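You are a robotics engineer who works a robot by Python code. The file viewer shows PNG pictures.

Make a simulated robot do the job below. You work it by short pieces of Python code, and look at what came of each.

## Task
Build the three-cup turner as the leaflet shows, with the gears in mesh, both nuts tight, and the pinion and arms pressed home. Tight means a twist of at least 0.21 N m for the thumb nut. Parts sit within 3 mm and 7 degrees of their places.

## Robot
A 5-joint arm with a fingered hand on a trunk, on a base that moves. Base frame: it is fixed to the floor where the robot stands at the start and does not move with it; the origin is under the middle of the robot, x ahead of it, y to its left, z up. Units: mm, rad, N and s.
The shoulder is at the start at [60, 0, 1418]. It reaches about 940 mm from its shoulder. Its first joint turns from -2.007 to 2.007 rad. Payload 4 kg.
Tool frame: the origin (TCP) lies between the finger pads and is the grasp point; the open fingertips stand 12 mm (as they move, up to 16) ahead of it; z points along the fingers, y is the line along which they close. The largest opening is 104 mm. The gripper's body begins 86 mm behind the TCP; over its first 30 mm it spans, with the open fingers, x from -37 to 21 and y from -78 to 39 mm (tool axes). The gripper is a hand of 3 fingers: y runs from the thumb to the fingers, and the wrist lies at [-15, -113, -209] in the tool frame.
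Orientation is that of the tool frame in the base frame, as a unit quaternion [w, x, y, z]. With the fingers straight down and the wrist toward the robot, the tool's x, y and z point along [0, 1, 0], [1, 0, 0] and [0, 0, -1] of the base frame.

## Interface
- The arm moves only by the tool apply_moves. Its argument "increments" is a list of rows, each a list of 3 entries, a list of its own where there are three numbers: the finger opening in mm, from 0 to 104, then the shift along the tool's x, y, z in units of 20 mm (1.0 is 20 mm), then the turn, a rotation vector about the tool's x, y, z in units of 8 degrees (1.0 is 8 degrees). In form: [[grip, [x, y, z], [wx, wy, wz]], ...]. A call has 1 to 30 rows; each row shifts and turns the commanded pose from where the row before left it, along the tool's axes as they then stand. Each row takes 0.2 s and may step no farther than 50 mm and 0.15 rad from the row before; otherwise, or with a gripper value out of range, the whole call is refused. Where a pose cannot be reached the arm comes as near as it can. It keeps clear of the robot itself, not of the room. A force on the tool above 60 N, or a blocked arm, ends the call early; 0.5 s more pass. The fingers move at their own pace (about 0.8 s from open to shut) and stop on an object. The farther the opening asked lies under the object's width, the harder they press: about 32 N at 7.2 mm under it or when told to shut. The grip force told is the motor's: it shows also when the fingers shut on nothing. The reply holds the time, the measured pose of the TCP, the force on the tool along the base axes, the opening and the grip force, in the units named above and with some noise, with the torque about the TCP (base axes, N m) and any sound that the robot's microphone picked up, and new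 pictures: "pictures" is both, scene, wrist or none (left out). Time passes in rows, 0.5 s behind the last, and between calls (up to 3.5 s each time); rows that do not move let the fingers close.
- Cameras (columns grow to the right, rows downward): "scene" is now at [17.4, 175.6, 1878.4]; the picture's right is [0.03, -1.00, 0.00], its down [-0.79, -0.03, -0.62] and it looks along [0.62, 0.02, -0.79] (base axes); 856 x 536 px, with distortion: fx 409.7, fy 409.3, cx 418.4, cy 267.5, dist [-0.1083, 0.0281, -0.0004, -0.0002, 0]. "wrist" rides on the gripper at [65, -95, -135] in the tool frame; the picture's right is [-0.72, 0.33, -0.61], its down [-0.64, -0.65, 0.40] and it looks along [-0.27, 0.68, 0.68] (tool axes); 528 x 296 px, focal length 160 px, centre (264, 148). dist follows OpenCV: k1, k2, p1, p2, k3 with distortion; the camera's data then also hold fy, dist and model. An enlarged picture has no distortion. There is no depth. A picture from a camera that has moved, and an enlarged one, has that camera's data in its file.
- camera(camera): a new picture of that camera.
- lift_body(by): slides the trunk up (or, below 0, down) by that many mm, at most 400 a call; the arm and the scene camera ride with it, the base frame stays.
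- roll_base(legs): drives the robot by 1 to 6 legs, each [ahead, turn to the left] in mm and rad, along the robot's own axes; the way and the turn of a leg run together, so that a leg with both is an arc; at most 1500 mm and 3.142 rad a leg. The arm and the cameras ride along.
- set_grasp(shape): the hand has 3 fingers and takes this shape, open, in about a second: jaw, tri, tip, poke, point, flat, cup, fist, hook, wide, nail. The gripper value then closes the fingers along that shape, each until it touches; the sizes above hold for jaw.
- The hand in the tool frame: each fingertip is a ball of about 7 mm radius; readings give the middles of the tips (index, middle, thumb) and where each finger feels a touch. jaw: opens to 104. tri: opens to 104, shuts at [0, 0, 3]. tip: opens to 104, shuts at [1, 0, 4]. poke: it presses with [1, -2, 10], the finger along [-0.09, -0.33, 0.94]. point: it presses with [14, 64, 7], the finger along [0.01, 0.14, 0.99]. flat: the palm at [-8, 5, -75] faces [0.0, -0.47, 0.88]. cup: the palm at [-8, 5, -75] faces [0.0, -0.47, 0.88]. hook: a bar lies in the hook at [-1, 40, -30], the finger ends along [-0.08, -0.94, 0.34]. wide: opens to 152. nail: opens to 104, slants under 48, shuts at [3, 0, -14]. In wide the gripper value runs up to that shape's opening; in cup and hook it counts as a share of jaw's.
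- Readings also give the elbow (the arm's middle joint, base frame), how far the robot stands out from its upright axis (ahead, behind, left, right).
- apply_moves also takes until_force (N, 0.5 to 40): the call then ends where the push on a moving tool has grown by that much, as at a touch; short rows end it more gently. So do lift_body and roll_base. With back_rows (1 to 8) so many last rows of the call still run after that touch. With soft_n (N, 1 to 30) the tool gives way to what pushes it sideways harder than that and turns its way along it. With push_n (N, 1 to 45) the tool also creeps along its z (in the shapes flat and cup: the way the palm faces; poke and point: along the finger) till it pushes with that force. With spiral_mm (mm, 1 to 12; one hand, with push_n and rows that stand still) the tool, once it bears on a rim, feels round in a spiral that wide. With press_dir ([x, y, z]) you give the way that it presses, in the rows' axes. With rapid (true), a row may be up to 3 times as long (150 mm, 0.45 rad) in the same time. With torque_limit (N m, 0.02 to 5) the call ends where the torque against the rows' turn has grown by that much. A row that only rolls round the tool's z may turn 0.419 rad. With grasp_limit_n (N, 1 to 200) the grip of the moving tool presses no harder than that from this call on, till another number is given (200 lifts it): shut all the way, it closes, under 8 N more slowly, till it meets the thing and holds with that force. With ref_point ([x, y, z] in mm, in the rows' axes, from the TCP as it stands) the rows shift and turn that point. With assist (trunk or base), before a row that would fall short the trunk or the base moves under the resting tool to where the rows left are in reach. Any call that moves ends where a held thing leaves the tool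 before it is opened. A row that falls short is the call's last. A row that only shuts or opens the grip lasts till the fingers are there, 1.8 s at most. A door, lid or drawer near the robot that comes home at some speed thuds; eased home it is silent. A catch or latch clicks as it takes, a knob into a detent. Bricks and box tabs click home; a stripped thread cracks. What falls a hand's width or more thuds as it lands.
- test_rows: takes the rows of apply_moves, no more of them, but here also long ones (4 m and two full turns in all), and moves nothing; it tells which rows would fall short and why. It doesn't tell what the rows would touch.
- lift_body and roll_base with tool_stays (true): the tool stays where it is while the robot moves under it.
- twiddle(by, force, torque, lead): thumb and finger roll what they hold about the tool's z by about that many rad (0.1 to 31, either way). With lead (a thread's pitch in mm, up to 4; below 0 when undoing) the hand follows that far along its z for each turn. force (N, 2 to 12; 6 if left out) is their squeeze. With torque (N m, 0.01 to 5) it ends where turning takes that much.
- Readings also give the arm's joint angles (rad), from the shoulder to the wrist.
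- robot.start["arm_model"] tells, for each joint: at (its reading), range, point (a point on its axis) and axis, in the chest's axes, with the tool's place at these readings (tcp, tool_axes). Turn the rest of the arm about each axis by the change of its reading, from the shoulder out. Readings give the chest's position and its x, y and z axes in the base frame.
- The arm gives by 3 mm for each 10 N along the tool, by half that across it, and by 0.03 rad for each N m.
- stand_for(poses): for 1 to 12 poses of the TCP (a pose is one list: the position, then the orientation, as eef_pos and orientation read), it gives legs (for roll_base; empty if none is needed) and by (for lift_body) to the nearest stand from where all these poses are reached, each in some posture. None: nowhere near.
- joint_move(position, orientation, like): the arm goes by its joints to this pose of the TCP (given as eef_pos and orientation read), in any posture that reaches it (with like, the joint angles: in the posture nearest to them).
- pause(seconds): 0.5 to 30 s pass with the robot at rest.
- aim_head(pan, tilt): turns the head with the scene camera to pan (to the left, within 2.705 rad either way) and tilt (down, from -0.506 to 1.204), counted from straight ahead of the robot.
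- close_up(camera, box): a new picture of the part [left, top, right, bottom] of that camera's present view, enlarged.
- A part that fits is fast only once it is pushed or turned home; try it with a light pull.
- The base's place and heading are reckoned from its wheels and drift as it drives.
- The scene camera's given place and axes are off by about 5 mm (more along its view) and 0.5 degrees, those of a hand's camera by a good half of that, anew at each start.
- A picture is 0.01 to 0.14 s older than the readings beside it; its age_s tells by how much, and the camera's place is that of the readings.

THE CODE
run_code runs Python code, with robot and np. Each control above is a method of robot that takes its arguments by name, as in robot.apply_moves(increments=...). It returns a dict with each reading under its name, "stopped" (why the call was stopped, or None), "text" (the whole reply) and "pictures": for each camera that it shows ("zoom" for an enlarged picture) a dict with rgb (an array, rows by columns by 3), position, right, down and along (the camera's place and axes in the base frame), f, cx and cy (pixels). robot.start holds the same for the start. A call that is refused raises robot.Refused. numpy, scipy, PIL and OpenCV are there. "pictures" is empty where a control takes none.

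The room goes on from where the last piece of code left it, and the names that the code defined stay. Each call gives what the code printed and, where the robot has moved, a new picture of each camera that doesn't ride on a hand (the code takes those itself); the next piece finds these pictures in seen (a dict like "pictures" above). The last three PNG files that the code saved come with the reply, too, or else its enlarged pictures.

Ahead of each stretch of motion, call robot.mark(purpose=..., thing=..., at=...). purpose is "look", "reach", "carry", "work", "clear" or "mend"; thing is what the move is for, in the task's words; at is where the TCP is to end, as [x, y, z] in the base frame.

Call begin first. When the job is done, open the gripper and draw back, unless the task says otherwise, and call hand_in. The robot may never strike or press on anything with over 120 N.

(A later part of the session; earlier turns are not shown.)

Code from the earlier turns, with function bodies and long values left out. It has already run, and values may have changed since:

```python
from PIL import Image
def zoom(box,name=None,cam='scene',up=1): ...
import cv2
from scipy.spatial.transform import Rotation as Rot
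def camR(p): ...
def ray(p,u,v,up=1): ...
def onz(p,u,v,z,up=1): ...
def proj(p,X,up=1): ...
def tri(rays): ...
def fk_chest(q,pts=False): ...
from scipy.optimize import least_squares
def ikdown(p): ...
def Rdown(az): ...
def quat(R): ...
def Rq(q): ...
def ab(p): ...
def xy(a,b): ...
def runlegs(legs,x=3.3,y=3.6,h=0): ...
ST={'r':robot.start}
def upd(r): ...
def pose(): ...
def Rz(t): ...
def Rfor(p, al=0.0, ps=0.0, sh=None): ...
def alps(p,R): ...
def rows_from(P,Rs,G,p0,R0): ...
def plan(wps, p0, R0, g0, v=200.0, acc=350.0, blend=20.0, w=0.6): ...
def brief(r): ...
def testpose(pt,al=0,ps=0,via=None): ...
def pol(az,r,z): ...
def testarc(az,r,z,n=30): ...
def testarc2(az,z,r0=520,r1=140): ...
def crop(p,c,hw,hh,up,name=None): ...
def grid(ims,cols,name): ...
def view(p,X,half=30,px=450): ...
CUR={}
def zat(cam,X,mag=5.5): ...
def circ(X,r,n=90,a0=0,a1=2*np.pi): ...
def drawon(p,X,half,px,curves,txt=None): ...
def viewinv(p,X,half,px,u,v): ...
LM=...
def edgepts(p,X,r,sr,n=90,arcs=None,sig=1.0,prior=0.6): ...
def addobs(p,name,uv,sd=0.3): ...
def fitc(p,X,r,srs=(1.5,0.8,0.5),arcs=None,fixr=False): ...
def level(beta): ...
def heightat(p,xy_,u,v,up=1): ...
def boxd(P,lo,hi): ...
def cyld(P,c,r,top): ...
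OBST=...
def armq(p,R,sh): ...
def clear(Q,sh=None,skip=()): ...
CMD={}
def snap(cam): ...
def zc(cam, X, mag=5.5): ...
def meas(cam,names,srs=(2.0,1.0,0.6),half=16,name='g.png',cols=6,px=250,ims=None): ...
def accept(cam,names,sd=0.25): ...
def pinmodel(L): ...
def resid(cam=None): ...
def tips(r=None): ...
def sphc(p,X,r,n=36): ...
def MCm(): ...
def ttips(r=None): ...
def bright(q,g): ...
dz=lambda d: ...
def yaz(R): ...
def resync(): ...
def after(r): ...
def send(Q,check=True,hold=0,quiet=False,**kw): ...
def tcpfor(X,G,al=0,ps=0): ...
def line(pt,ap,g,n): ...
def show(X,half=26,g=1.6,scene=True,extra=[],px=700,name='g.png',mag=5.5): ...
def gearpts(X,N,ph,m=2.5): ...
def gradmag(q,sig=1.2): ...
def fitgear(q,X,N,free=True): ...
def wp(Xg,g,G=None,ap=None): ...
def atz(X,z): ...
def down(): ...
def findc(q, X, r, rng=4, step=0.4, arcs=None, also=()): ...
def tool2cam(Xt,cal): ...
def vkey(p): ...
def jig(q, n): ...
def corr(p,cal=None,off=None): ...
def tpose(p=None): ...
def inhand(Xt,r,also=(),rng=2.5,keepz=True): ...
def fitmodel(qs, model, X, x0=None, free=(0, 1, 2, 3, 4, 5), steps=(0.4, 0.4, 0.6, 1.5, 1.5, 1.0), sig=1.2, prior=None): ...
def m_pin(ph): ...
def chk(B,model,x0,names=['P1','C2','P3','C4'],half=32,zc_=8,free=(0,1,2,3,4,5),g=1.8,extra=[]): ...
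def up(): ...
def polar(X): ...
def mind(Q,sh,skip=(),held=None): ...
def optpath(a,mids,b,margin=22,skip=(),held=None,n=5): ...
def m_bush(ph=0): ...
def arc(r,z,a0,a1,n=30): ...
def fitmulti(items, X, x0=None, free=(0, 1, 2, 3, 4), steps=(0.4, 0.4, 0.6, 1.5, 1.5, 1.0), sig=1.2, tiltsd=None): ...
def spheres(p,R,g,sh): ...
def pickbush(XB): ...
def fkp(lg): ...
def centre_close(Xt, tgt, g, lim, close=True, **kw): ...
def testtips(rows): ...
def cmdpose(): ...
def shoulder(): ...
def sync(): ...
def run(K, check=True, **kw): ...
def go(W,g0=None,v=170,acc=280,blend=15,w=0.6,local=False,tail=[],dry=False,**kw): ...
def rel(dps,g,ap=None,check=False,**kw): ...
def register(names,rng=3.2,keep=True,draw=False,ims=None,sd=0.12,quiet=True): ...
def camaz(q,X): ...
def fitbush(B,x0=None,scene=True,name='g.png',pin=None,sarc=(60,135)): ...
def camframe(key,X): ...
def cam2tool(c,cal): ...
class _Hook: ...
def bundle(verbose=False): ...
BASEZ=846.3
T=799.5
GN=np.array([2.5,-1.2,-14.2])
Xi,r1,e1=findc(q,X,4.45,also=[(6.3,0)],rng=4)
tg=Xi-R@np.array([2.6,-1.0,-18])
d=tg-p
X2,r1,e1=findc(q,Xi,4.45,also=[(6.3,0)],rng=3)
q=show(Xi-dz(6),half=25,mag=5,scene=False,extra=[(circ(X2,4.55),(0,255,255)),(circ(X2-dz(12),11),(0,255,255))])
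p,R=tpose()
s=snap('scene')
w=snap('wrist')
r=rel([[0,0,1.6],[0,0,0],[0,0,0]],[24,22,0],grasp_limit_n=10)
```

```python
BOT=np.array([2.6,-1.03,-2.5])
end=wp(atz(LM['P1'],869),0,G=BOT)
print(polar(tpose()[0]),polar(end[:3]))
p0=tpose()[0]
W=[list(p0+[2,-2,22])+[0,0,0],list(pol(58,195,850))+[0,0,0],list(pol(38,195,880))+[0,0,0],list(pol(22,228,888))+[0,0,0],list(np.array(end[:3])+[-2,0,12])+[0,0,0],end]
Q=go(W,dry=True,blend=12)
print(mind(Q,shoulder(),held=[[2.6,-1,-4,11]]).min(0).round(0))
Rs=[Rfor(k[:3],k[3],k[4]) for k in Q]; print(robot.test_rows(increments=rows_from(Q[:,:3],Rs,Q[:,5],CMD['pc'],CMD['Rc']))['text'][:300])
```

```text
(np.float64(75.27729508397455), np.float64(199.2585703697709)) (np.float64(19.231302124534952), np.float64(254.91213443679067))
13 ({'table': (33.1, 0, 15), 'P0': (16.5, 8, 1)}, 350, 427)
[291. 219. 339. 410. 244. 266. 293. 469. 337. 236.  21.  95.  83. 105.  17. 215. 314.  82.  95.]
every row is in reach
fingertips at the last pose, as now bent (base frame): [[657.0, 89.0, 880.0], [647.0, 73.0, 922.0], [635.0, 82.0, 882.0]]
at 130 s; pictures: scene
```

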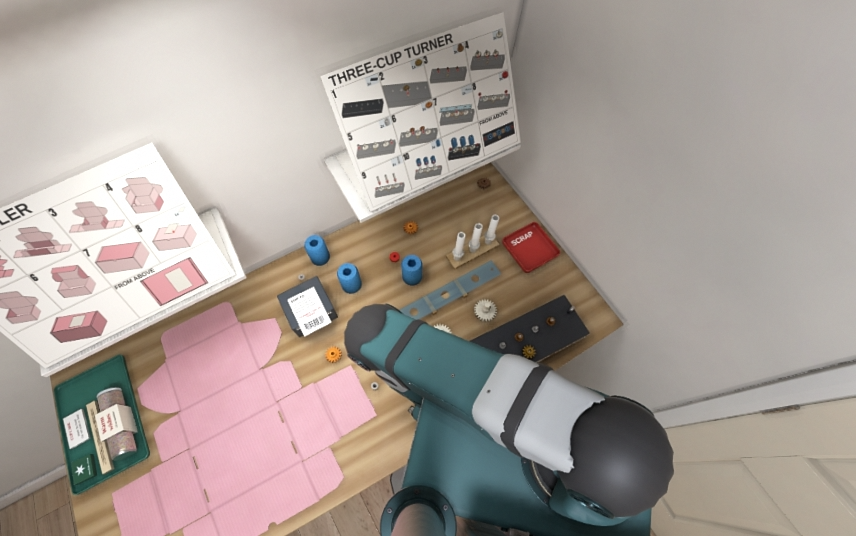

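```python
robot.mark(purpose='carry',thing='bush',at=[float(v) for v in tcpfor(atz(LM['P1'],BASEZ),BOT)])
r=go(W,blend=12,pictures='wrist')
snap('wrist'); register(['P0','P2','C2','C4','big2','big3','spacerB','nutB'],quiet=False,draw=True)
p,R=tpose(); B,x=fitbush(p+R@BOT,scene=False,pin='P1'); print(B-LM['P1'])
Image.fromarray(CUR['wrist']['rgb']).resize((1056,592),Image.LANCZOS).save('w.png')
```

```text
13 ({'table': (33.1, 0, 15), 'P0': (16.5, 8, 1)}, 350, 427)
{'clock': 133.3, 'eef_pos': [647.7, 82.7, 865.9], 'contact_force': [-0.3, -0.3, 0.3], 'ft_torque': [-0.01, -0.02, -0.04], 'opening': 8.4, 'gripper_force': 9.3, 'fingertips': [[2.7, 11.1, -13.4], [-9.1, -3.1, -59.3], [3.1, -13.2, -15.7]], 'joint angles': [-0.279, 1.627, 0.0, 2.197, 0.0, -1.326, 0.002], 'chest position': [346.9, -1.5, 1430.3], 'stopped': None}
  > touch: [[1.4, 5.9, -11.7], -, [3.6, -7.2, -12.8]]
  > joints allow a turn about the tool's z of: [0.0, 0.0]
   seen [646.98  81.98 866.61] fk [648.02  82.86 865.74] cmd [647.99  82.91 866.5 ] tilt [1.1 4.2 0.2]
  P0 [-0.33 -1.18] r 4.05 e 0.06 
  P2 [-2.55  3.24] r 4.14 e 0.09 
  C2 [-0.08 -1.19] r 8.18 e 0.02 
  C4 [ 3.27 -0.7 ] r 7.80 e 0.09 
  big2 [-0.07 -0.26] r 7.23 e 0.08 
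  big3 [ 0.23 -0.49] r 7.33 e 0.06 REJECT
  drop P2
  drop C4
  jig [ 0.48  1.12 -0.46 -2.32  1.14 -0.19] ['P0', 'C2', 'big2'] max res 0.11
bush [-0.14  0.16  0.    1.26  5.76  0.  ] 1.07 bottom [645.61  85.45 868.74] in tool [ 2.79 -1.12 -2.5 ]
[-0.675  0.325  8.366]
at 133 s; pictures: scene, reg.png, g.png, w.png
```

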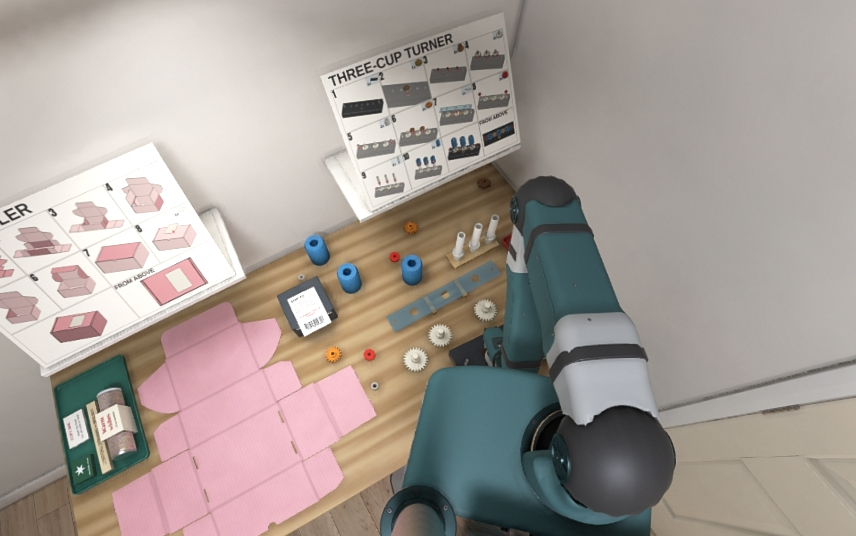

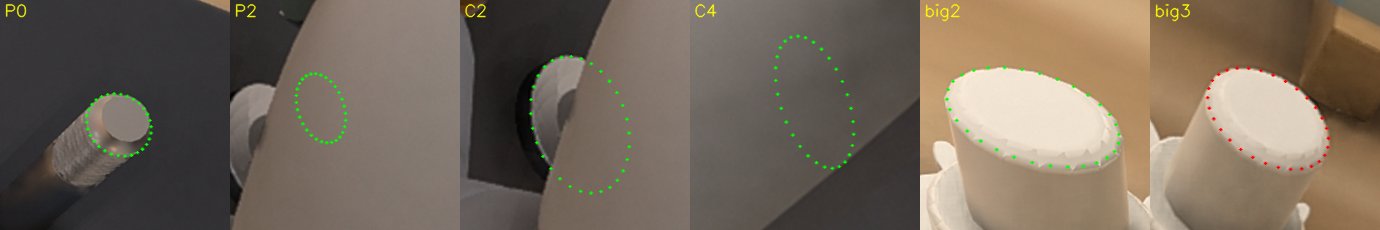

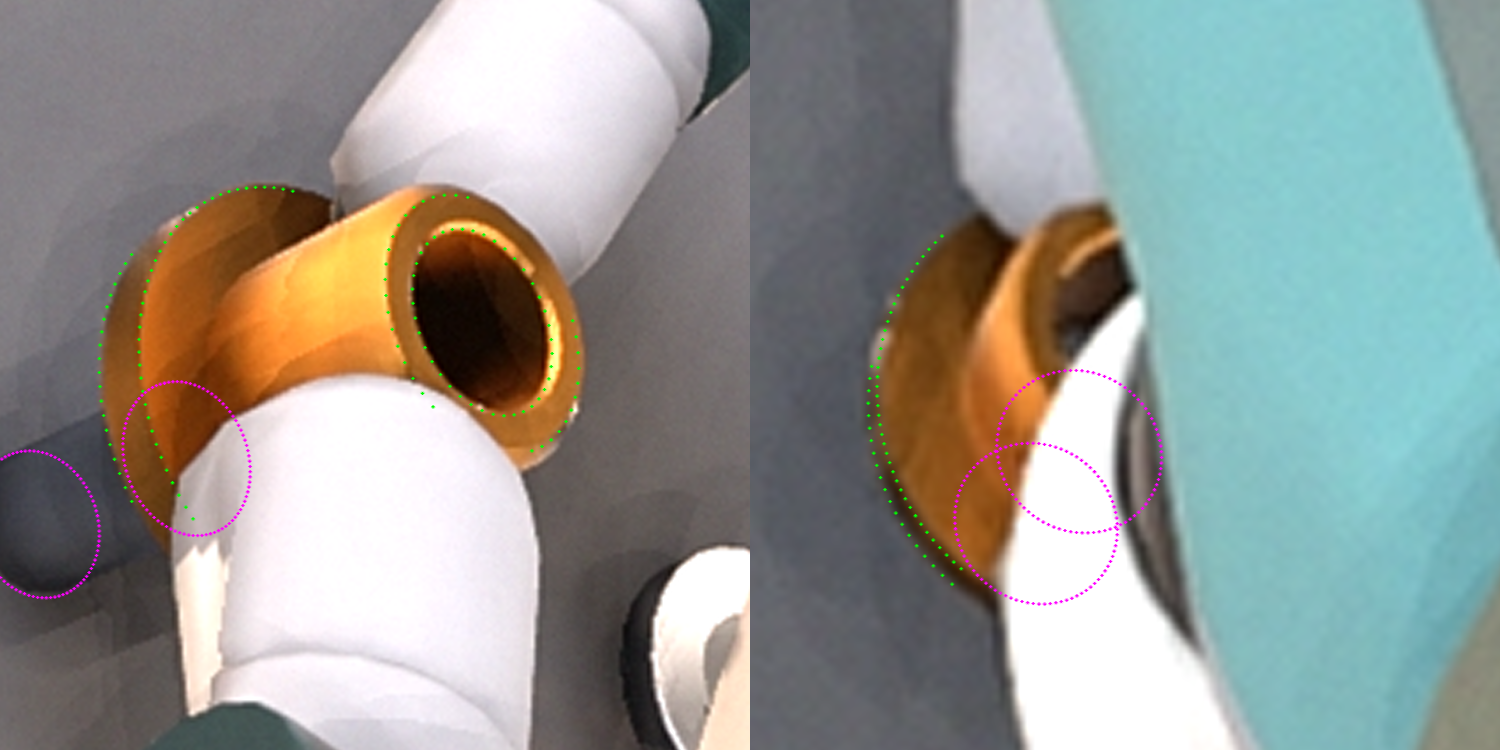

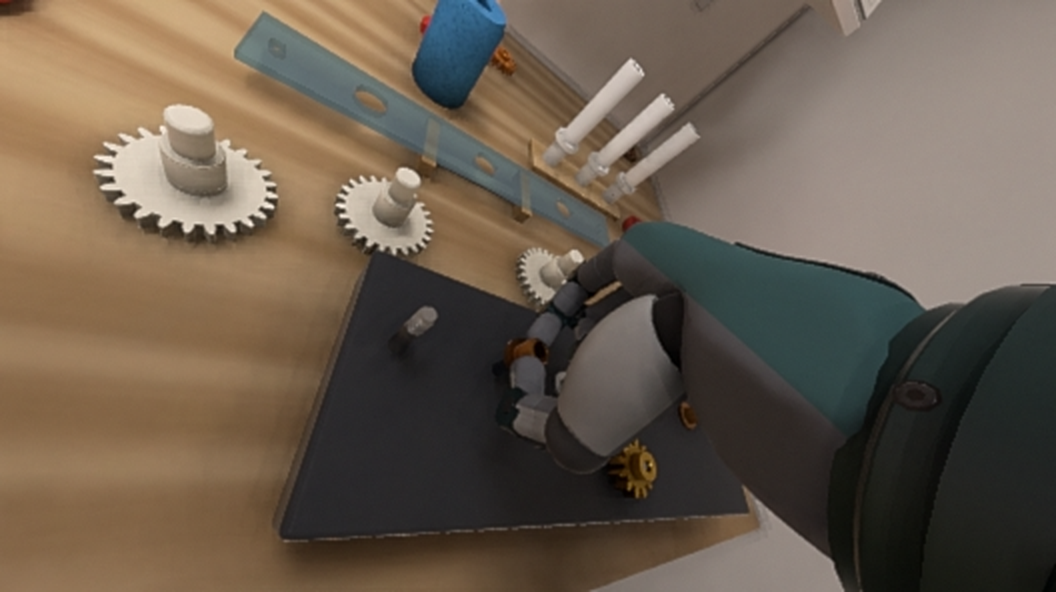

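```python
d=LM['P1']-B
r=rel([[d[0]/2,d[1]/2,-3],[d[0]/2,d[1]/2,-2.5]]+[[0,0,-1.5]]*4+[[0,0,-2.5]]*3+[[0,0,-1.5]]*4,0,until_force=6,pictures='wrist')
snap('wrist'); register(['P0','C2','big2'])
p,R=tpose(); B,x=fitbush(p+R@BOT,scene=False,pin='P1'); print(B-atz(LM['P1'],BASEZ))
```

```text
{'clock': 136.2, 'eef_pos': [649.9, 83.6, 843.4], 'contact_force': [-2.0, -1.9, 1.3], 'ft_torque': [-0.02, -0.03, 0.01], 'opening': 7.7, 'gripper_force': 10.2, 'fingertips': [[3.8, 10.3, -13.3], [-9.6, -1.6, -59.1], [2.1, -13.9, -15.7]], 'joint angles': [-0.276, 1.686, 0.0, 2.121, 0.0, -1.307, -0.002], 'chest position': [346.6, -1.7, 1430.4], 'stopped': None}
  > touch: [[2.9, 4.8, -10.8], -, [2.7, -7.7, -12.3]]
  > joints allow a turn about the tool's z of: [0.0, 0.0]
   seen [649.99  81.9  843.78] fk [648.84  82.09 842.63] cmd [649.22  82.78 841.37] tilt [-0.7  1.3 -0.2]
  jig [-0.63  0.99 -0.43 -2.72  0.31  2.65] ['P0', 'big2'] max res 0.1
bush [-1.04  0.52  0.    1.5   4.75  0.  ] 1.16 bottom [646.68  85.54 845.92] in tool [ 3.38 -1.89 -2.5 ]
[ 0.397  0.415 -0.381]
at 136 s; pictures: scene, g.png
```

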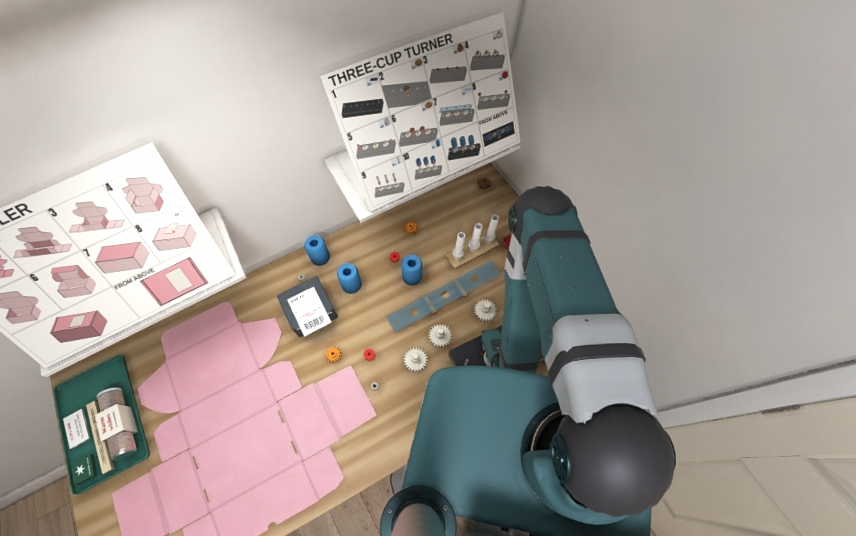

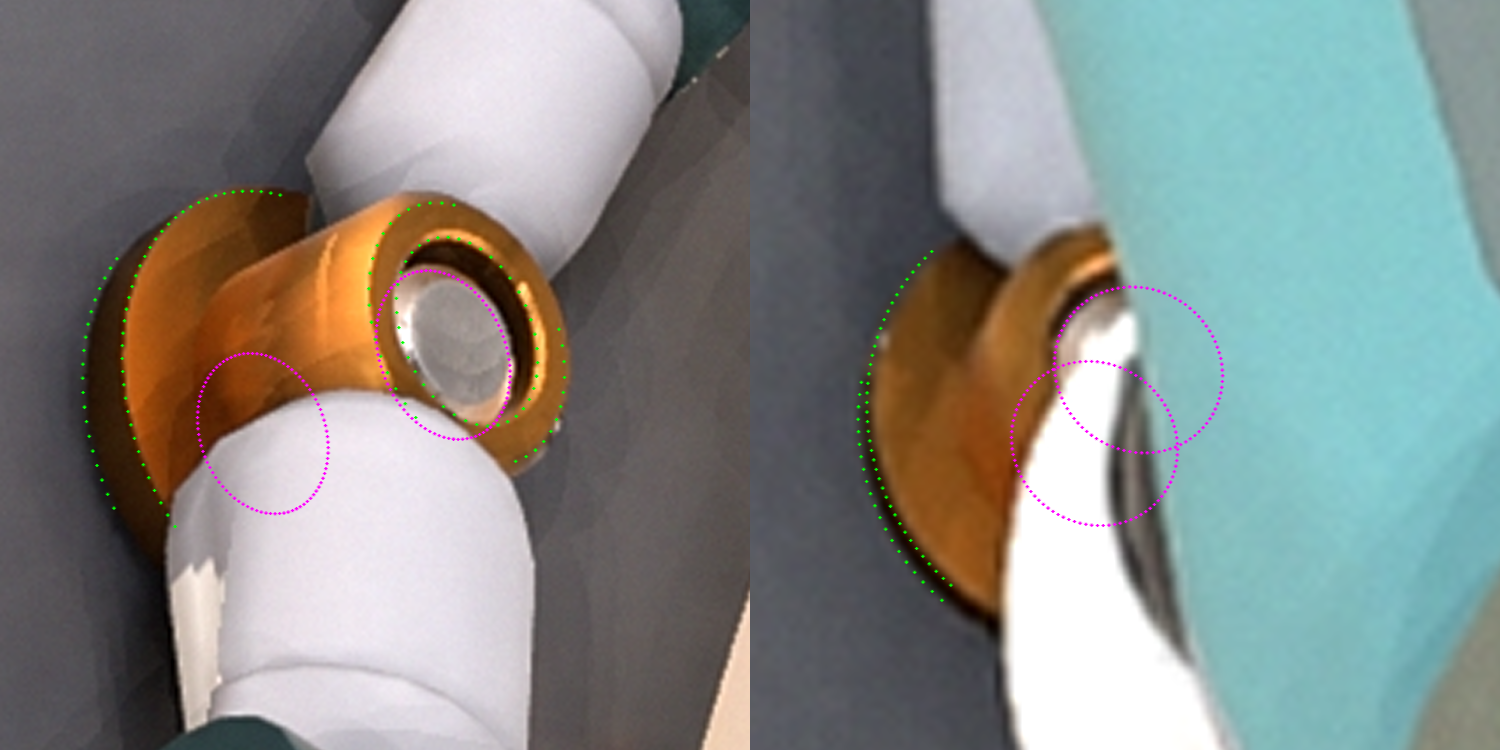

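```python
snap('scene'); ims=[]; PHS={}
for k in ['big1','big2','big3']:
    X=atz(LM[k],T+10); q=corr(zc('scene',X,7)); ph,Xg,s=fitgear(q,X,24); print('scene',k,round(ph,2),(Xg-X).round(2),s); PHS[k]=ph
    ims.append(drawon(q,X+dz(5),48,500,[(gearpts(Xg,24,ph),(0,255,0))],k))
for k in ['big2','big3']:
    X=atz(LM[k],T+10); z=zc('wrist',X+dz(15),2.5)
    if z is None: continue
    q=corr(z); ph,Xg,s=fitgear(q,X,24); print('wrist',k,round(ph,2),(Xg-X).round(2),s)
    ims.append(drawon(q,X+dz(15),48,500,[(gearpts(Xg,24,ph),(0,255,0)),(circ(atz(X,T+32),11),(255,0,255)),(circ(atz(X,T+10),11),(255,0,255)),(circ(atz(X,T+49),7.5),(255,0,0)),(circ(atz(X,T+32),7.5),(255,0,0))],k))
X=atz(LM['PM'],859.3); q=corr(zc('wrist',X,4)); ph,Xg,s=fitgear(q,X,12); print('pinion',ph,(Xg-X).round(2),s)
ims.append(drawon(bright(q,1.8),X,26,500,[(gearpts(Xg,12,ph),(0,255,0))],'pinion'))
grid(ims,3,'g.png')
```

```text
scene big1 13.05 [ 0.44 -0.21  0.  ] 1.62
scene big2 10.53 [ 0.39 -0.04  0.  ] 1.67
scene big3 14.19 [ 0.48 -0.08  0.  ] 1.67
wrist big2 10.69 [0.38 0.6  0.  ] 1.74
wrist big3 14.36 [0.93 0.81 0.  ] 1.41
pinion 26.981467643465585 [ 0.97 -0.58  0.  ] 1.46
at 136 s; pictures: g.png
```

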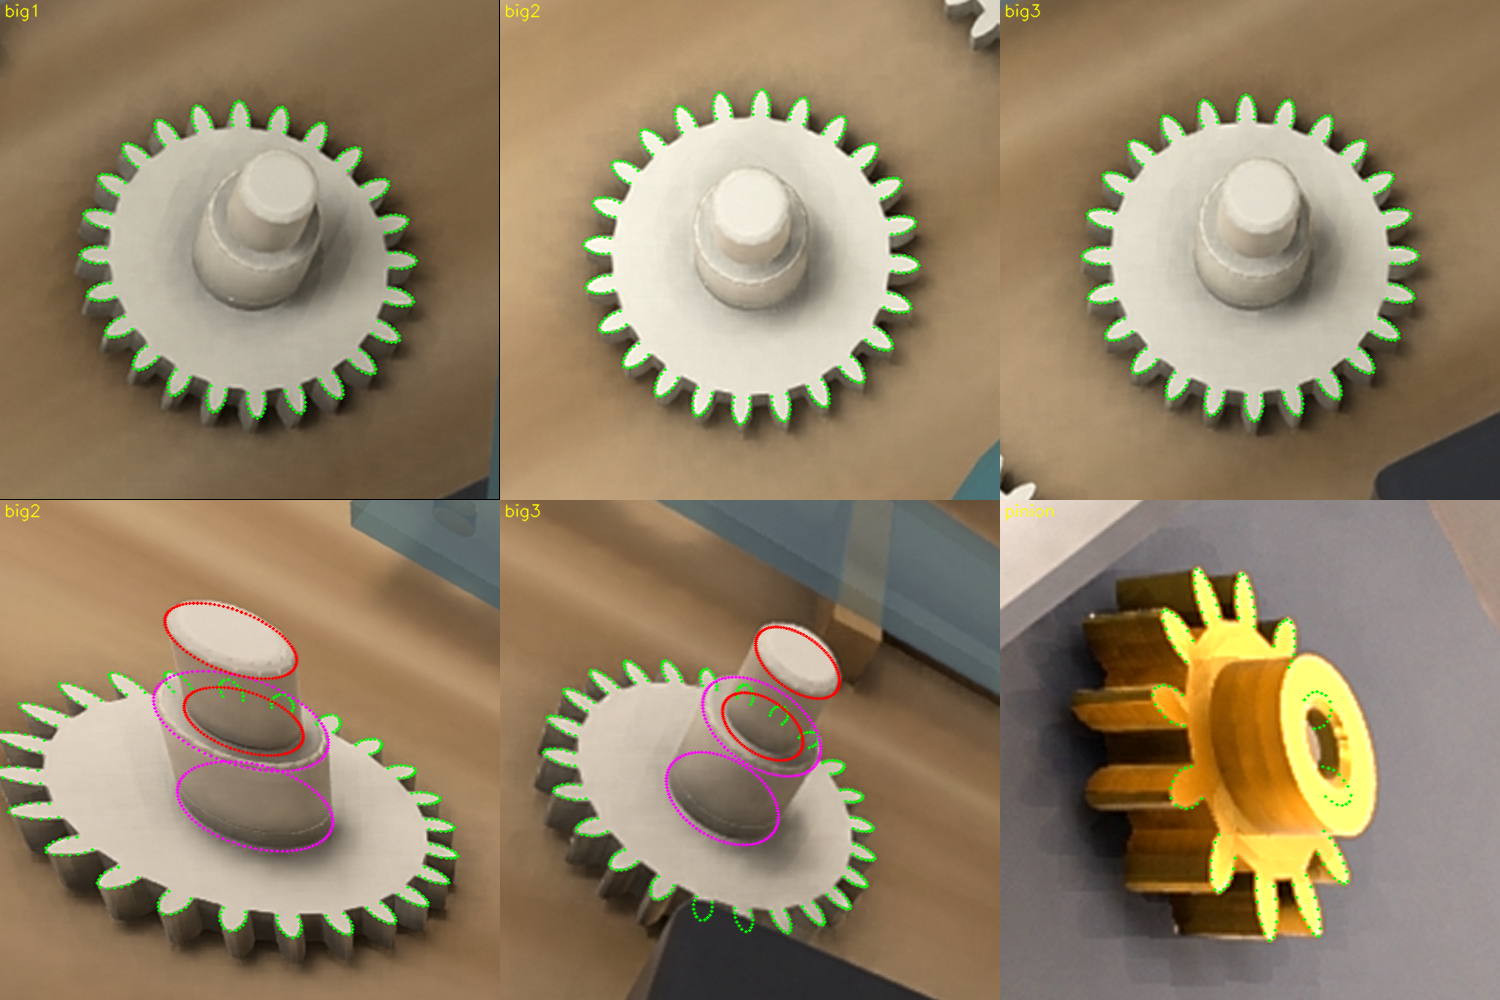

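```python
PHS={'big1':13.05,'big2':10.6,'big3':14.25}; PHP=27.0
th=np.degrees(np.arctan2(*(LM['P3']-LM['PM'])[1::-1])); u1=(PHP-th)/30; TPH=(th+180+(0.5-u1)*15)%15; print(th,TPH,np.linalg.norm((LM['P3']-LM['PM'])[:2]))
def level2(beta,dl=0.):
    p=np.array([1e6,0,0]); f=lambda x:[Rfor(p,*x)[2,1]-np.sin(dl),Rfor(p,*x)[2,0]-np.sin(beta)]
    return tuple(least_squares(f,[0,0]).x)
def dyaw(X1,X2,ap,G=None,ap2=None):
    G=GN if G is None else G; ap2=ap if ap2 is None else ap2
    R1=Rfor(tcpfor(X1,G,*ap),*ap); R2=Rfor(tcpfor(X2,G,*ap2),*ap2); return np.degrees(Rot.from_matrix(R2@R1.T).as_rotvec())
wrap=lambda x,m:(x+m/2)%m-m/2
bs=[-15,-10,-5,0,5,10,15]
print([np.degrees(level2(np.radians(b),0.04)).round(1) for b in bs])
for k in PHS:
    for P in ['P1','P3','P5']:
        print(k,P,[round(wrap(PHS[k]+dyaw(LM[k],LM[P],level2(np.radians(b),0.04))[2]-TPH,15),1) for b in bs])
for k in list(PHS)+['P1','P3','P5']: print(k,np.round(polar(LM[k]),1))
```

```text
39.71607011193693 8.574105167905373 44.991097262179416
[array([  4.7, -22.9]), array([  3.4, -15.5]), array([ 2.6, -7.9]), array([ 2.3, -0. ]), array([2.6, 7.9]), array([ 3.4, 15.5]), array([ 4.7, 22.9])]
big1 P1 [np.float64(-6.8), np.float64(-7.1), np.float64(-7.4), np.float64(7.3), np.float64(7.0), np.float64(6.7), np.float64(6.5)]
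big1 P3 [np.float64(5.3), np.float64(5.2), np.float64(5.0), np.float64(4.8), np.float64(4.7), np.float64(4.6), np.float64(4.4)]
big1 P5 [np.float64(-6.7), np.float64(-6.7), np.float64(-6.7), np.float64(-6.7), np.float64(-6.8), np.float64(-6.8), np.float64(-6.8)]
big2 P1 [np.float64(-1.8), np.float64(-2.0), np.float64(-2.2), np.float64(-2.4), np.float64(-2.6), np.float64(-2.7), np.float64(-2.9)]
big2 P3 [np.float64(-4.7), np.float64(-4.8), np.float64(-4.8), np.float64(-4.8), np.float64(-4.9), np.float64(-4.9), np.float64(-4.9)]
big2 P5 [np.float64(-1.7), np.float64(-1.6), np.float64(-1.5), np.float64(-1.4), np.float64(-1.3), np.float64(-1.3), np.float64(-1.2)]
big3 P1 [np.float64(2.4), np.float64(2.2), np.float64(2.0), np.float64(1.7), np.float64(1.5), np.float64(1.3), np.float64(1.2)]
big3 P3 [np.float64(-0.5), np.float64(-0.5), np.float64(-0.6), np.float64(-0.7), np.float64(-0.8), np.float64(-0.9), np.float64(-0.9)]
big3 P5 [np.float64(2.5), np.float64(2.6), np.float64(2.6), np.float64(2.7), np.float64(2.7), np.float64(2.8), np.float64(2.8)]
big1 [ 15.7 386.3]
big2 [ 53.4 321.1]
big3 [ 37.8 342.9]
P1 [ 19.8 254.1]
P3 [  1.8 303. ]
P5 [-10.5 373. ]
at 136 s; pictures: none, as the robot has not moved
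```

```python
w=corr(CUR['wrist']); im=cv2.resize(bright(w,1.5)['rgb'],None,fx=3,fy=3,interpolation=cv2.INTER_CUBIC)
eL=(LM['P6']-LM['P0']); eL[2]=0; eL/=np.linalg.norm(eL); eW=np.array([-eL[1],eL[0],0]); CB=atz(LM['P3'],BASEZ)
def bxy(l,w_,z=BASEZ): return atz(CB+l*eL+w_*eW,z)
for l in range(-190,-140,10):
    for w_ in range(-80,70,10):
        u,v=proj(w,bxy(l,w_)); cv2.circle(im,(int(u*3),int(v*3)),2,(0,255,0) if w_ else (255,0,0),-1)
Image.fromarray(im).save('w.png'); print(eL,eW,np.degrees(np.arctan2(eL[1],eL[0])))
```

```text
[ 0.639 -0.769  0.   ] [0.769 0.639 0.   ] -50.28369703235581
at 136 s; pictures: w.png
```

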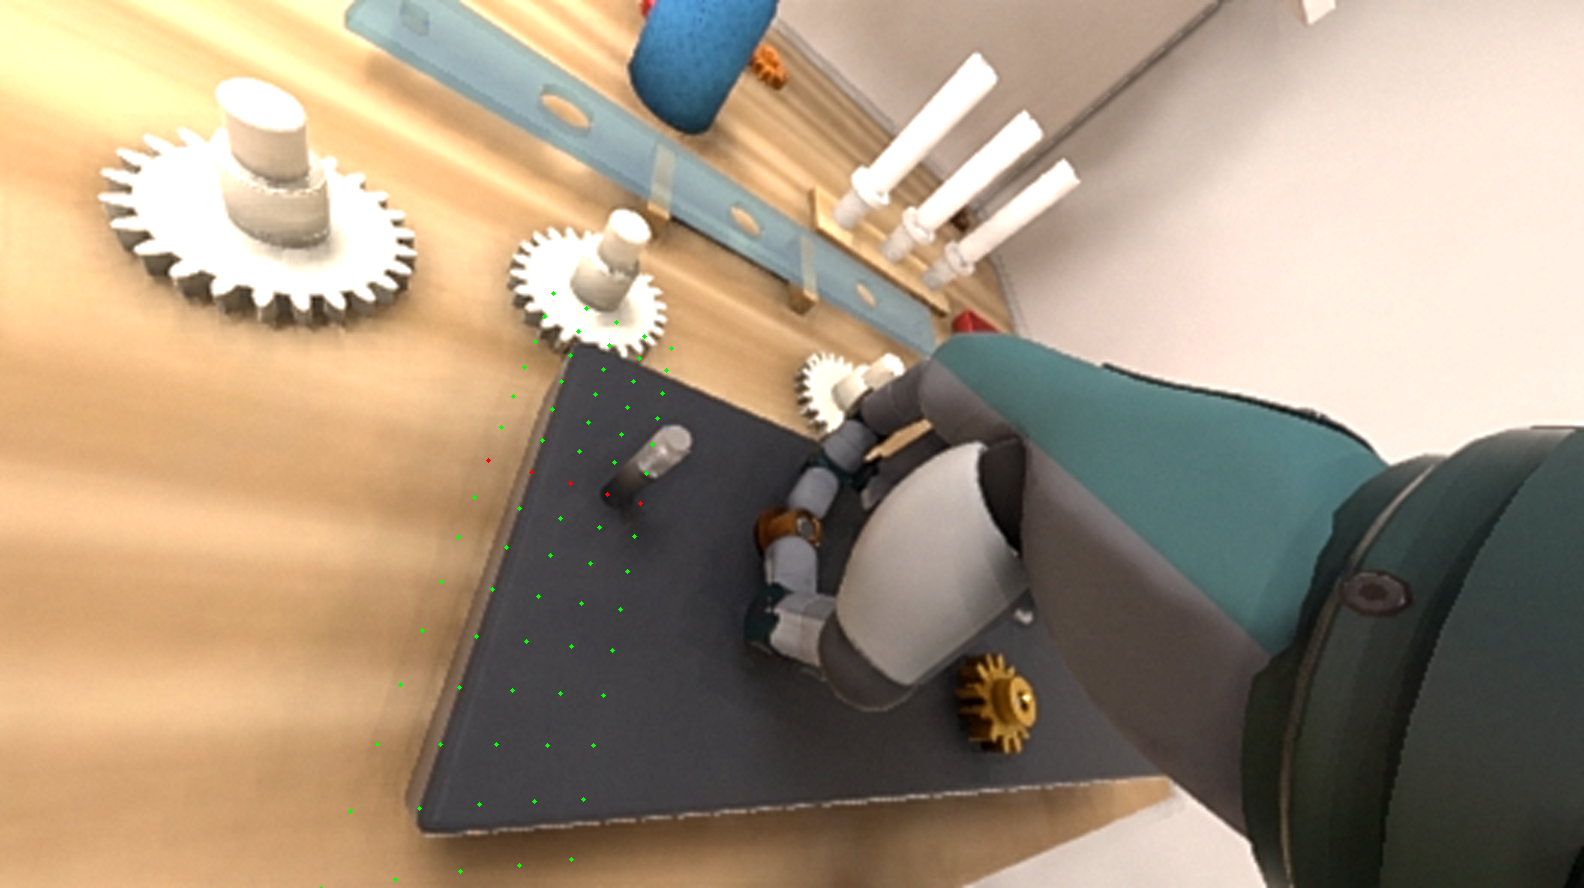

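```python
def based(P):
    D=P-CB; Q=np.c_[D@eL,D@eW,P[:,2]]; d=np.maximum(np.maximum(np.array([-181,-74,700])-Q,Q-np.array([181,44,BASEZ])),0); return np.linalg.norm(d,axis=1)
OBST['base']=based
def go(W,g0=None,v=170,acc=280,blend=15,w=0.6,local=False,tail=[],dry=False,first=None,**kw):
    # first: an opening that is taken before the hand sets off
    pc,Rc=sync(); W=np.array(W,float)
    if local: W[:,:3]+=pc-tpose()[0]
    if first is not None: g0=first
    Q=plan([list(k) for k in W],pc,Rc,CMD['g'] if g0 is None else g0,v=v,acc=acc,blend=blend,w=w); print(len(Q),clear(Q))
    for g in tail: Q=np.vstack([Q,np.r_[Q[-1,:5],g]])
    if dry:
        Rs=[Rfor(k[:3],k[3],k[4]) for k in Q]; print(robot.test_rows(increments=rows_from(Q[:30,:3],Rs[:30],Q[:30,5],pc,Rc))['text'].split('\n')[0]); return Q
    assert len(Q)+(first is not None)<=30
    return run(Q,first=first,**kw)
def run(K,check=True,first=None,**kw):
    K=np.array(K,float); Rs=[Rfor(k[:3],k[3],k[4]) for k in K]; rows=rows_from(K[:,:3],Rs,K[:,5],CMD['pc'],CMD['Rc'])
    for i in range(1,len(K)):
        if np.all(K[i,:5]==K[i-1,:5]): rows[i][1]=[0,0,0]; rows[i][2]=[0,0,0]
    if first is not None: rows=[[float(first),[0,0,0],[0,0,0]]]+rows
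    if check:
        t=robot.test_rows(increments=rows)['text'].split('\n')[0]
        if not t.startswith('every'): print('TEST:',t); raise RuntimeError('not in reach')
    r=upd(robot.apply_moves(increments=rows,**kw)); CMD['g']=K[-1,5]; after(r); p,R=tpose(); CMD['p']=p; CMD['R']=R; brief(r)
    print('   seen',p.round(2),'fk',fkp(r).round(2),'cmd',K[-1,:3].round(2),'tilt',(Rot.from_matrix(R@Rs[-1].T).as_rotvec()*1000).round(1))
    return r
def mk(purpose,thing,at): robot.mark(purpose=purpose,thing=thing,at=[round(float(v),1) for v in at[:3]])
TG=(0.06,0.); ZG=T+43
p0=tpose()[0]
W=[list(p0+[0,0,40])+[0,0,26],wp(np.array([672,160,905]),30,ap=TG),wp(atz(LM['big3'],885),30,ap=TG),wp(atz(LM['big3'],866),30,ap=TG)]
Q=go(W,first=24,dry=True)
mk('reach','big gear',wp(atz(LM['big3'],ZG),30,ap=TG))
r=go(W,first=24); TL=TG
snap('wrist'); register(['big2','hole1','nutB','spacerB','P0','foam3'],quiet=False,draw=True)
X=atz(LM['big3'],T+10); q=corr(zc('wrist',X+dz(15),3)); ph,Xg,s=fitgear(q,X,24); print(round(ph,2),(Xg-X).round(2),s)
Xt,r_,e=findc(q,LM['big3'],7); print((Xt-LM['big3']).round(2),r_,e)
grid([drawon(q,X+dz(20),48,800,[(gearpts(Xg,24,ph),(0,255,0)),(circ(Xt,r_),(255,0,0))])],1,'g.png')
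Image.fromarray(CUR['wrist']['rgb']).resize((1056,592),Image.LANCZOS).save('w.png')
```

```text
9 ({'big3': (8.4, 8, 15), 'P0': (21.5, 4, 20), 'base': (5.4, 0, 15)}, 369, 435)
every row is in reach
9 ({'big3': (8.4, 8, 15), 'P0': (21.5, 4, 20), 'base': (5.4, 0, 15)}, 369, 435)
{'clock': 140.0, 'eef_pos': [680.1, 208.7, 852.1], 'contact_force': [0.3, -0.9, 0.5], 'ft_torque': [0.02, -0.02, 0.0], 'opening': 29.1, 'gripper_force': 0.0, 'fingertips': [[2.1, 22.2, -14.0], [-8.3, -4.6, -46.7], [2.7, -22.0, -14.3]], 'joint angles': [-0.613, 1.581, 0.0, 2.012, 0.0, -1.157, 0.002], 'chest position': [347.0, -1.4, 1430.3], 'stopped': None}
  > joints allow a turn about the tool's z of: [0.0, 0.0]
   seen [679.45 208.27 852.7 ] fk [679.56 208.17 852.05] cmd [681.5  208.05 851.9 ] tilt [0.8 0.3 2.8]
  big2 [ 0.82 -0.06] r 7.18 e 0.07 
  hole1 [-2.28 -1.48] r 11.74 e 0.01 
  nutB [ 0.33 -0.24] r 4.32 e 0.09 
  foam3 [ 0.6  -0.04] r 10.78 e 0.05 
  drop hole1
  jig [-0.64  0.2  -0.36  1.5  -1.48 -1.06] ['big2', 'nutB', 'foam3'] max res 0.11
14.08 [0.3 0.3 0. ] 1.48
[-0.64  0.2   0.  ] 7.40291565762397 0.05878422341281431
at 140 s; pictures: scene, reg.png, g.png, w.png
```

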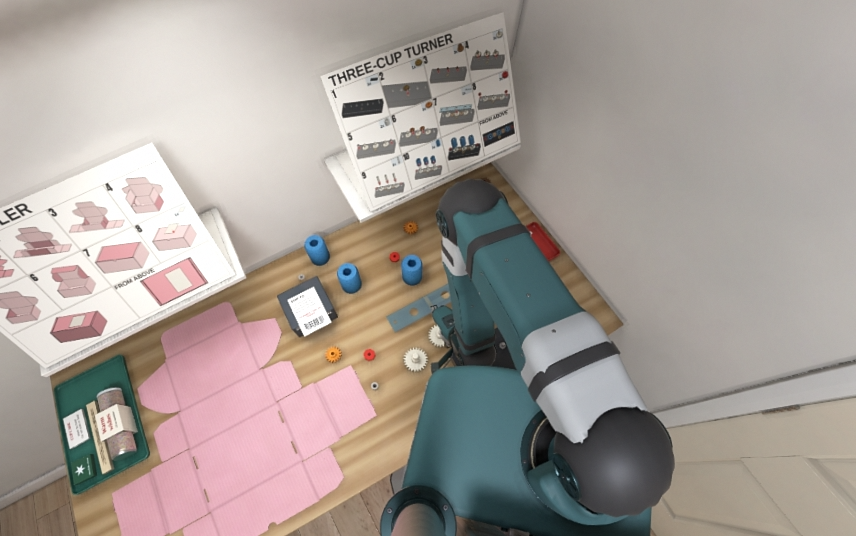

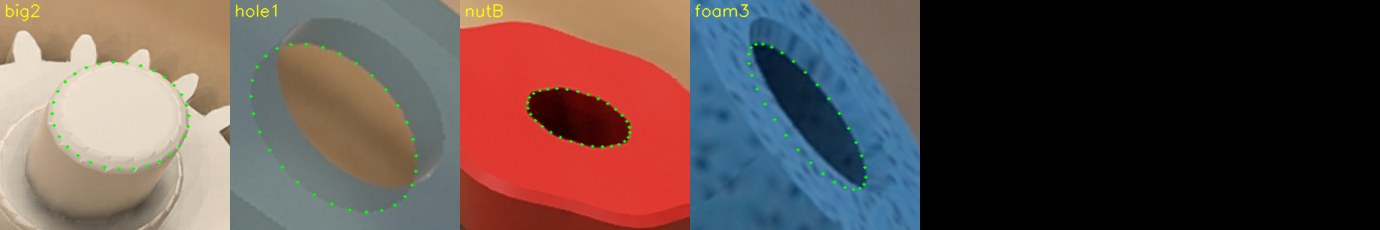

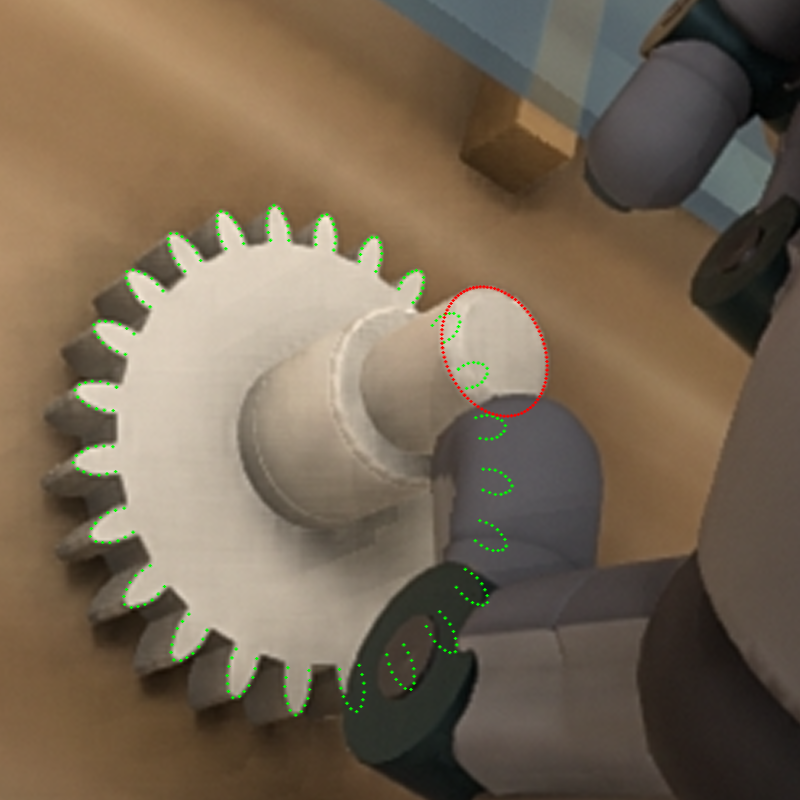

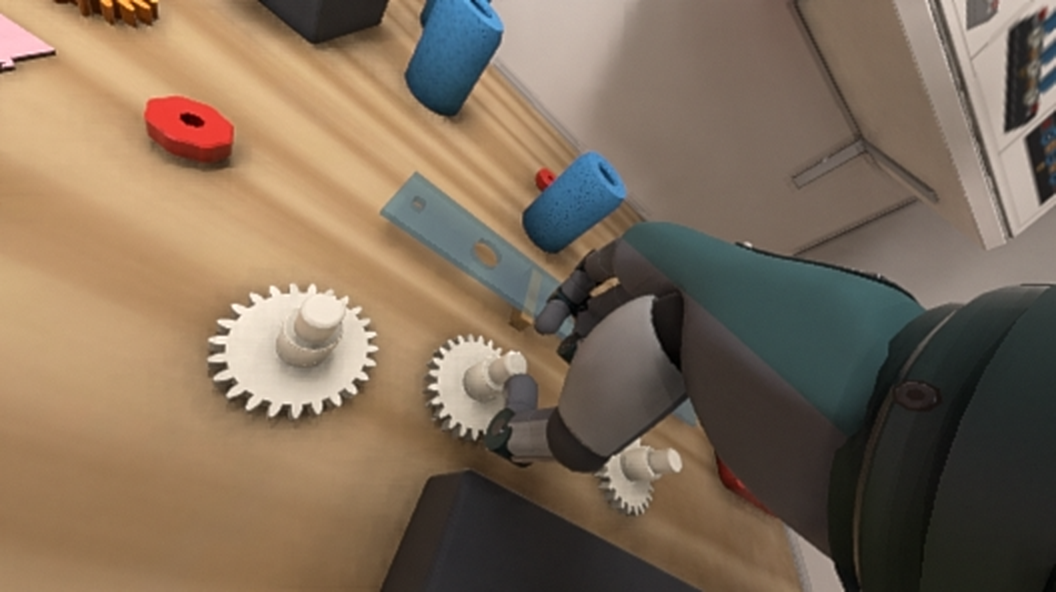

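```python
XG=atz(LM['big3']+[0.2,0.2,0],ZG)
r=go([wp(XG,27,ap=TG)],v=50,acc=120)
snap('wrist'); register(['big2','nutB','foam3'])
X=atz(LM['big3'],T+10); q=corr(zc('wrist',X+dz(20),3)); ph,Xg,s=fitgear(q,X,24); print(round(ph,2),(Xg-X).round(2),s)
p,R=tpose(); print('axis in tool',(R.T@(atz(Xg,ZG)-p)).round(2))
tp=ttips()
grid([drawon(q,X+dz(25),40,800,[(gearpts(Xg,24,ph),(0,255,0)),(circ(atz(Xg,T+49.3),7.5),(255,0,0)),(circ(atz(Xg,T+32),11),(255,0,0))])],1,'g.png')
```

```text
5 ({'big3': (-1.5, 4, 15), 'P0': (32.1, 4, 23), 'base': (7.2, 4, 20)}, 436, 456)
{'clock': 141.3, 'eef_pos': [682.6, 207.8, 828.9], 'contact_force': [-0.3, 0.2, 0.0], 'ft_torque': [-0.02, -0.01, -0.01], 'opening': 28.3, 'gripper_force': 0.0, 'fingertips': [[1.8, 21.4, -14.0], [-8.3, -4.6, -46.7], [2.1, -20.6, -15.1]], 'joint angles': [-0.609, 1.644, 0.0, 1.934, 0.0, -1.141, -0.002], 'chest position': [347.0, -1.4, 1430.3], 'stopped': None}
  > joints allow a turn about the tool's z of: [0.0, 0.0]
   seen [681.39 207.11 829.22] fk [681.75 207.85 828.84] cmd [681.7  208.25 828.4 ] tilt [-2.2  0.9  0.4]
  jig [-0.43  0.4  -0.25  0.21  5.69 -6.05] ['big2', 'nutB', 'foam3'] max res 0.06
14.01 [-0.3 -0.7  0. ] 1.56
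axis in tool [  2.05  -1.03 -13.57]
at 141 s; pictures: scene, g.png
```

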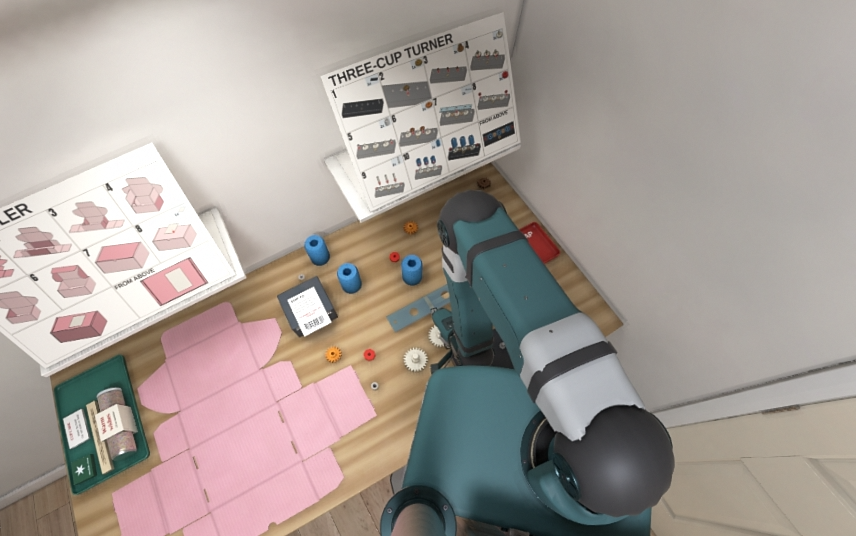

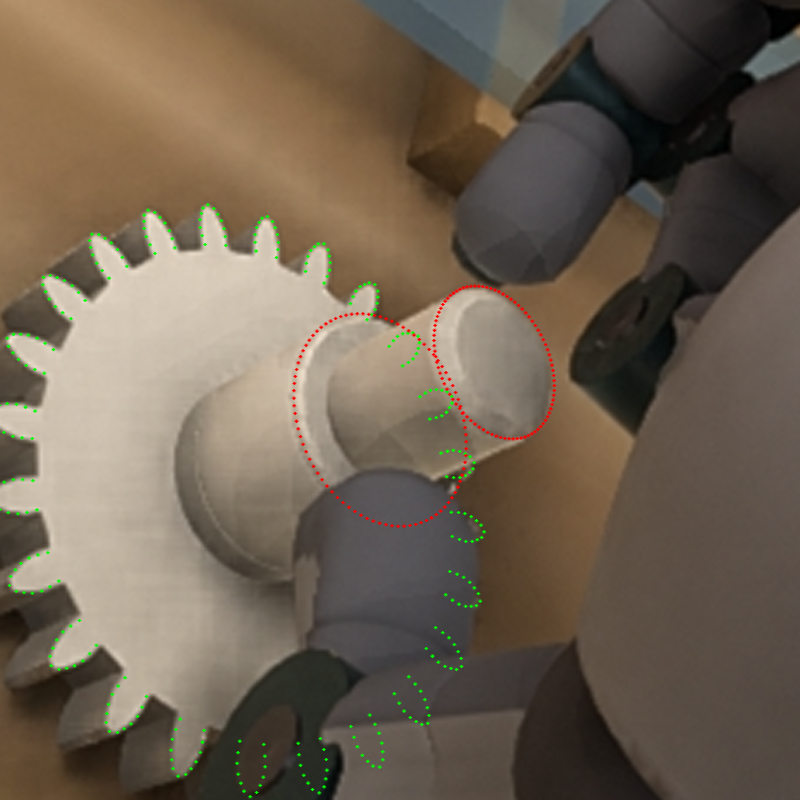

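```python
r=rel([[0,0,0]],[0],grasp_limit_n=12)
def m_big(ya,a0=-10,a1=215):
    def m(ph):
        G=gearpts([0,0,10.],24,ph); an=(np.degrees(np.arctan2(G[:,1],G[:,0]))-ya-a0)%360
        G0=gearpts([0,0,10.],24,PH0[0]); an=(np.degrees(np.arctan2(G0[:,1],G0[:,0]))-ya-a0)%360
        return np.vstack([G[an<a1-a0],arc(7.45,49.3,ya-110,ya+40,30)])
    return m
PH0=[14.]
def fitbig(B,ph,x0=None,free=(0,1,2,3,4,5),name='g.png',extra=[],a=(20,185),scene=False):
    p,R=tpose(); ya=yaz(R); PH0[0]=ph; q=corr(zc('wrist',B+dz(22),2.7)); items=[(q,m_big(ya,*a))]
    x0=np.r_[np.zeros(5),ph] if x0 is None else x0
    x,P,s=fitmulti(items,B,x0,free=free,steps=(0.3,0.3,0.4,0.8,0.8,0.5),tiltsd=8)
    Bn=B+x[:3]; ax=Rot.from_rotvec(np.radians([x[3],x[4],0])).apply([0,0,1.])
    print('gear',x.round(2),round(s,2),'bottom',Bn.round(2),'in tool',(R.T@(Bn-p)).round(2),'axis',(R.T@ax).round(3),'phase in hand',round((x[5]-ya)%15,2))
    ims=[drawon(q,B+dz(22),46,800,[(P[0],(0,255,0))]+extra)]
    if scene:
        snap('scene'); qs=corr(zc('scene',B+dz(10),7)); Pa=Bn+gearpts([0,0,10.],24,x[5])@Rot.from_rotvec(np.radians([x[3],x[4],0])).as_matrix().T
        ims.append(drawon(bright(qs,1.3),B+dz(10),60,800,[(Pa,(0,255,0))]+extra))
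    grid(ims,2,name); return Bn,x
snap('wrist'); register(['big2','nutB','foam3'])
B,x=fitbig(atz(Xg,T),14.0,scene=True); p,R=tpose(); GB=R.T@(B-p)
```

```text
{'clock': 143.0, 'eef_pos': [682.5, 207.7, 828.9], 'contact_force': [-1.0, 0.3, 0.1], 'ft_torque': [-0.02, 0.0, -0.01], 'opening': 9.4, 'gripper_force': 11.8, 'fingertips': [[3.0, 11.0, -13.3], [-8.6, -3.9, -52.3], [2.8, -14.1, -15.5]], 'joint angles': [-0.609, 1.644, 0.0, 1.934, 0.0, -1.141, -0.002], 'chest position': [347.0, -1.4, 1430.3], 'stopped': None}
  > mean force: [0.1, 0.01, 0.0]
  > touch: [[2.9, 6.1, -10.3], -, [2.3, -8.9, -11.3]]
  > joints allow a turn about the tool's z of: [0.0, 0.0]
  jig [-0.22  0.82  0.09  0.88 -0.4  -2.92] ['big2', 'nutB'] max res 0.06
gear [ 0.88  0.58 -0.46  0.19 -0.29 15.93] 1.48 bottom [678.96 208.8  799.04] in tool [ 1.95 -2.88 30.1 ] axis [-0.001  0.052 -0.999] phase in hand 11.23
at 143 s; pictures: scene, g.png
```

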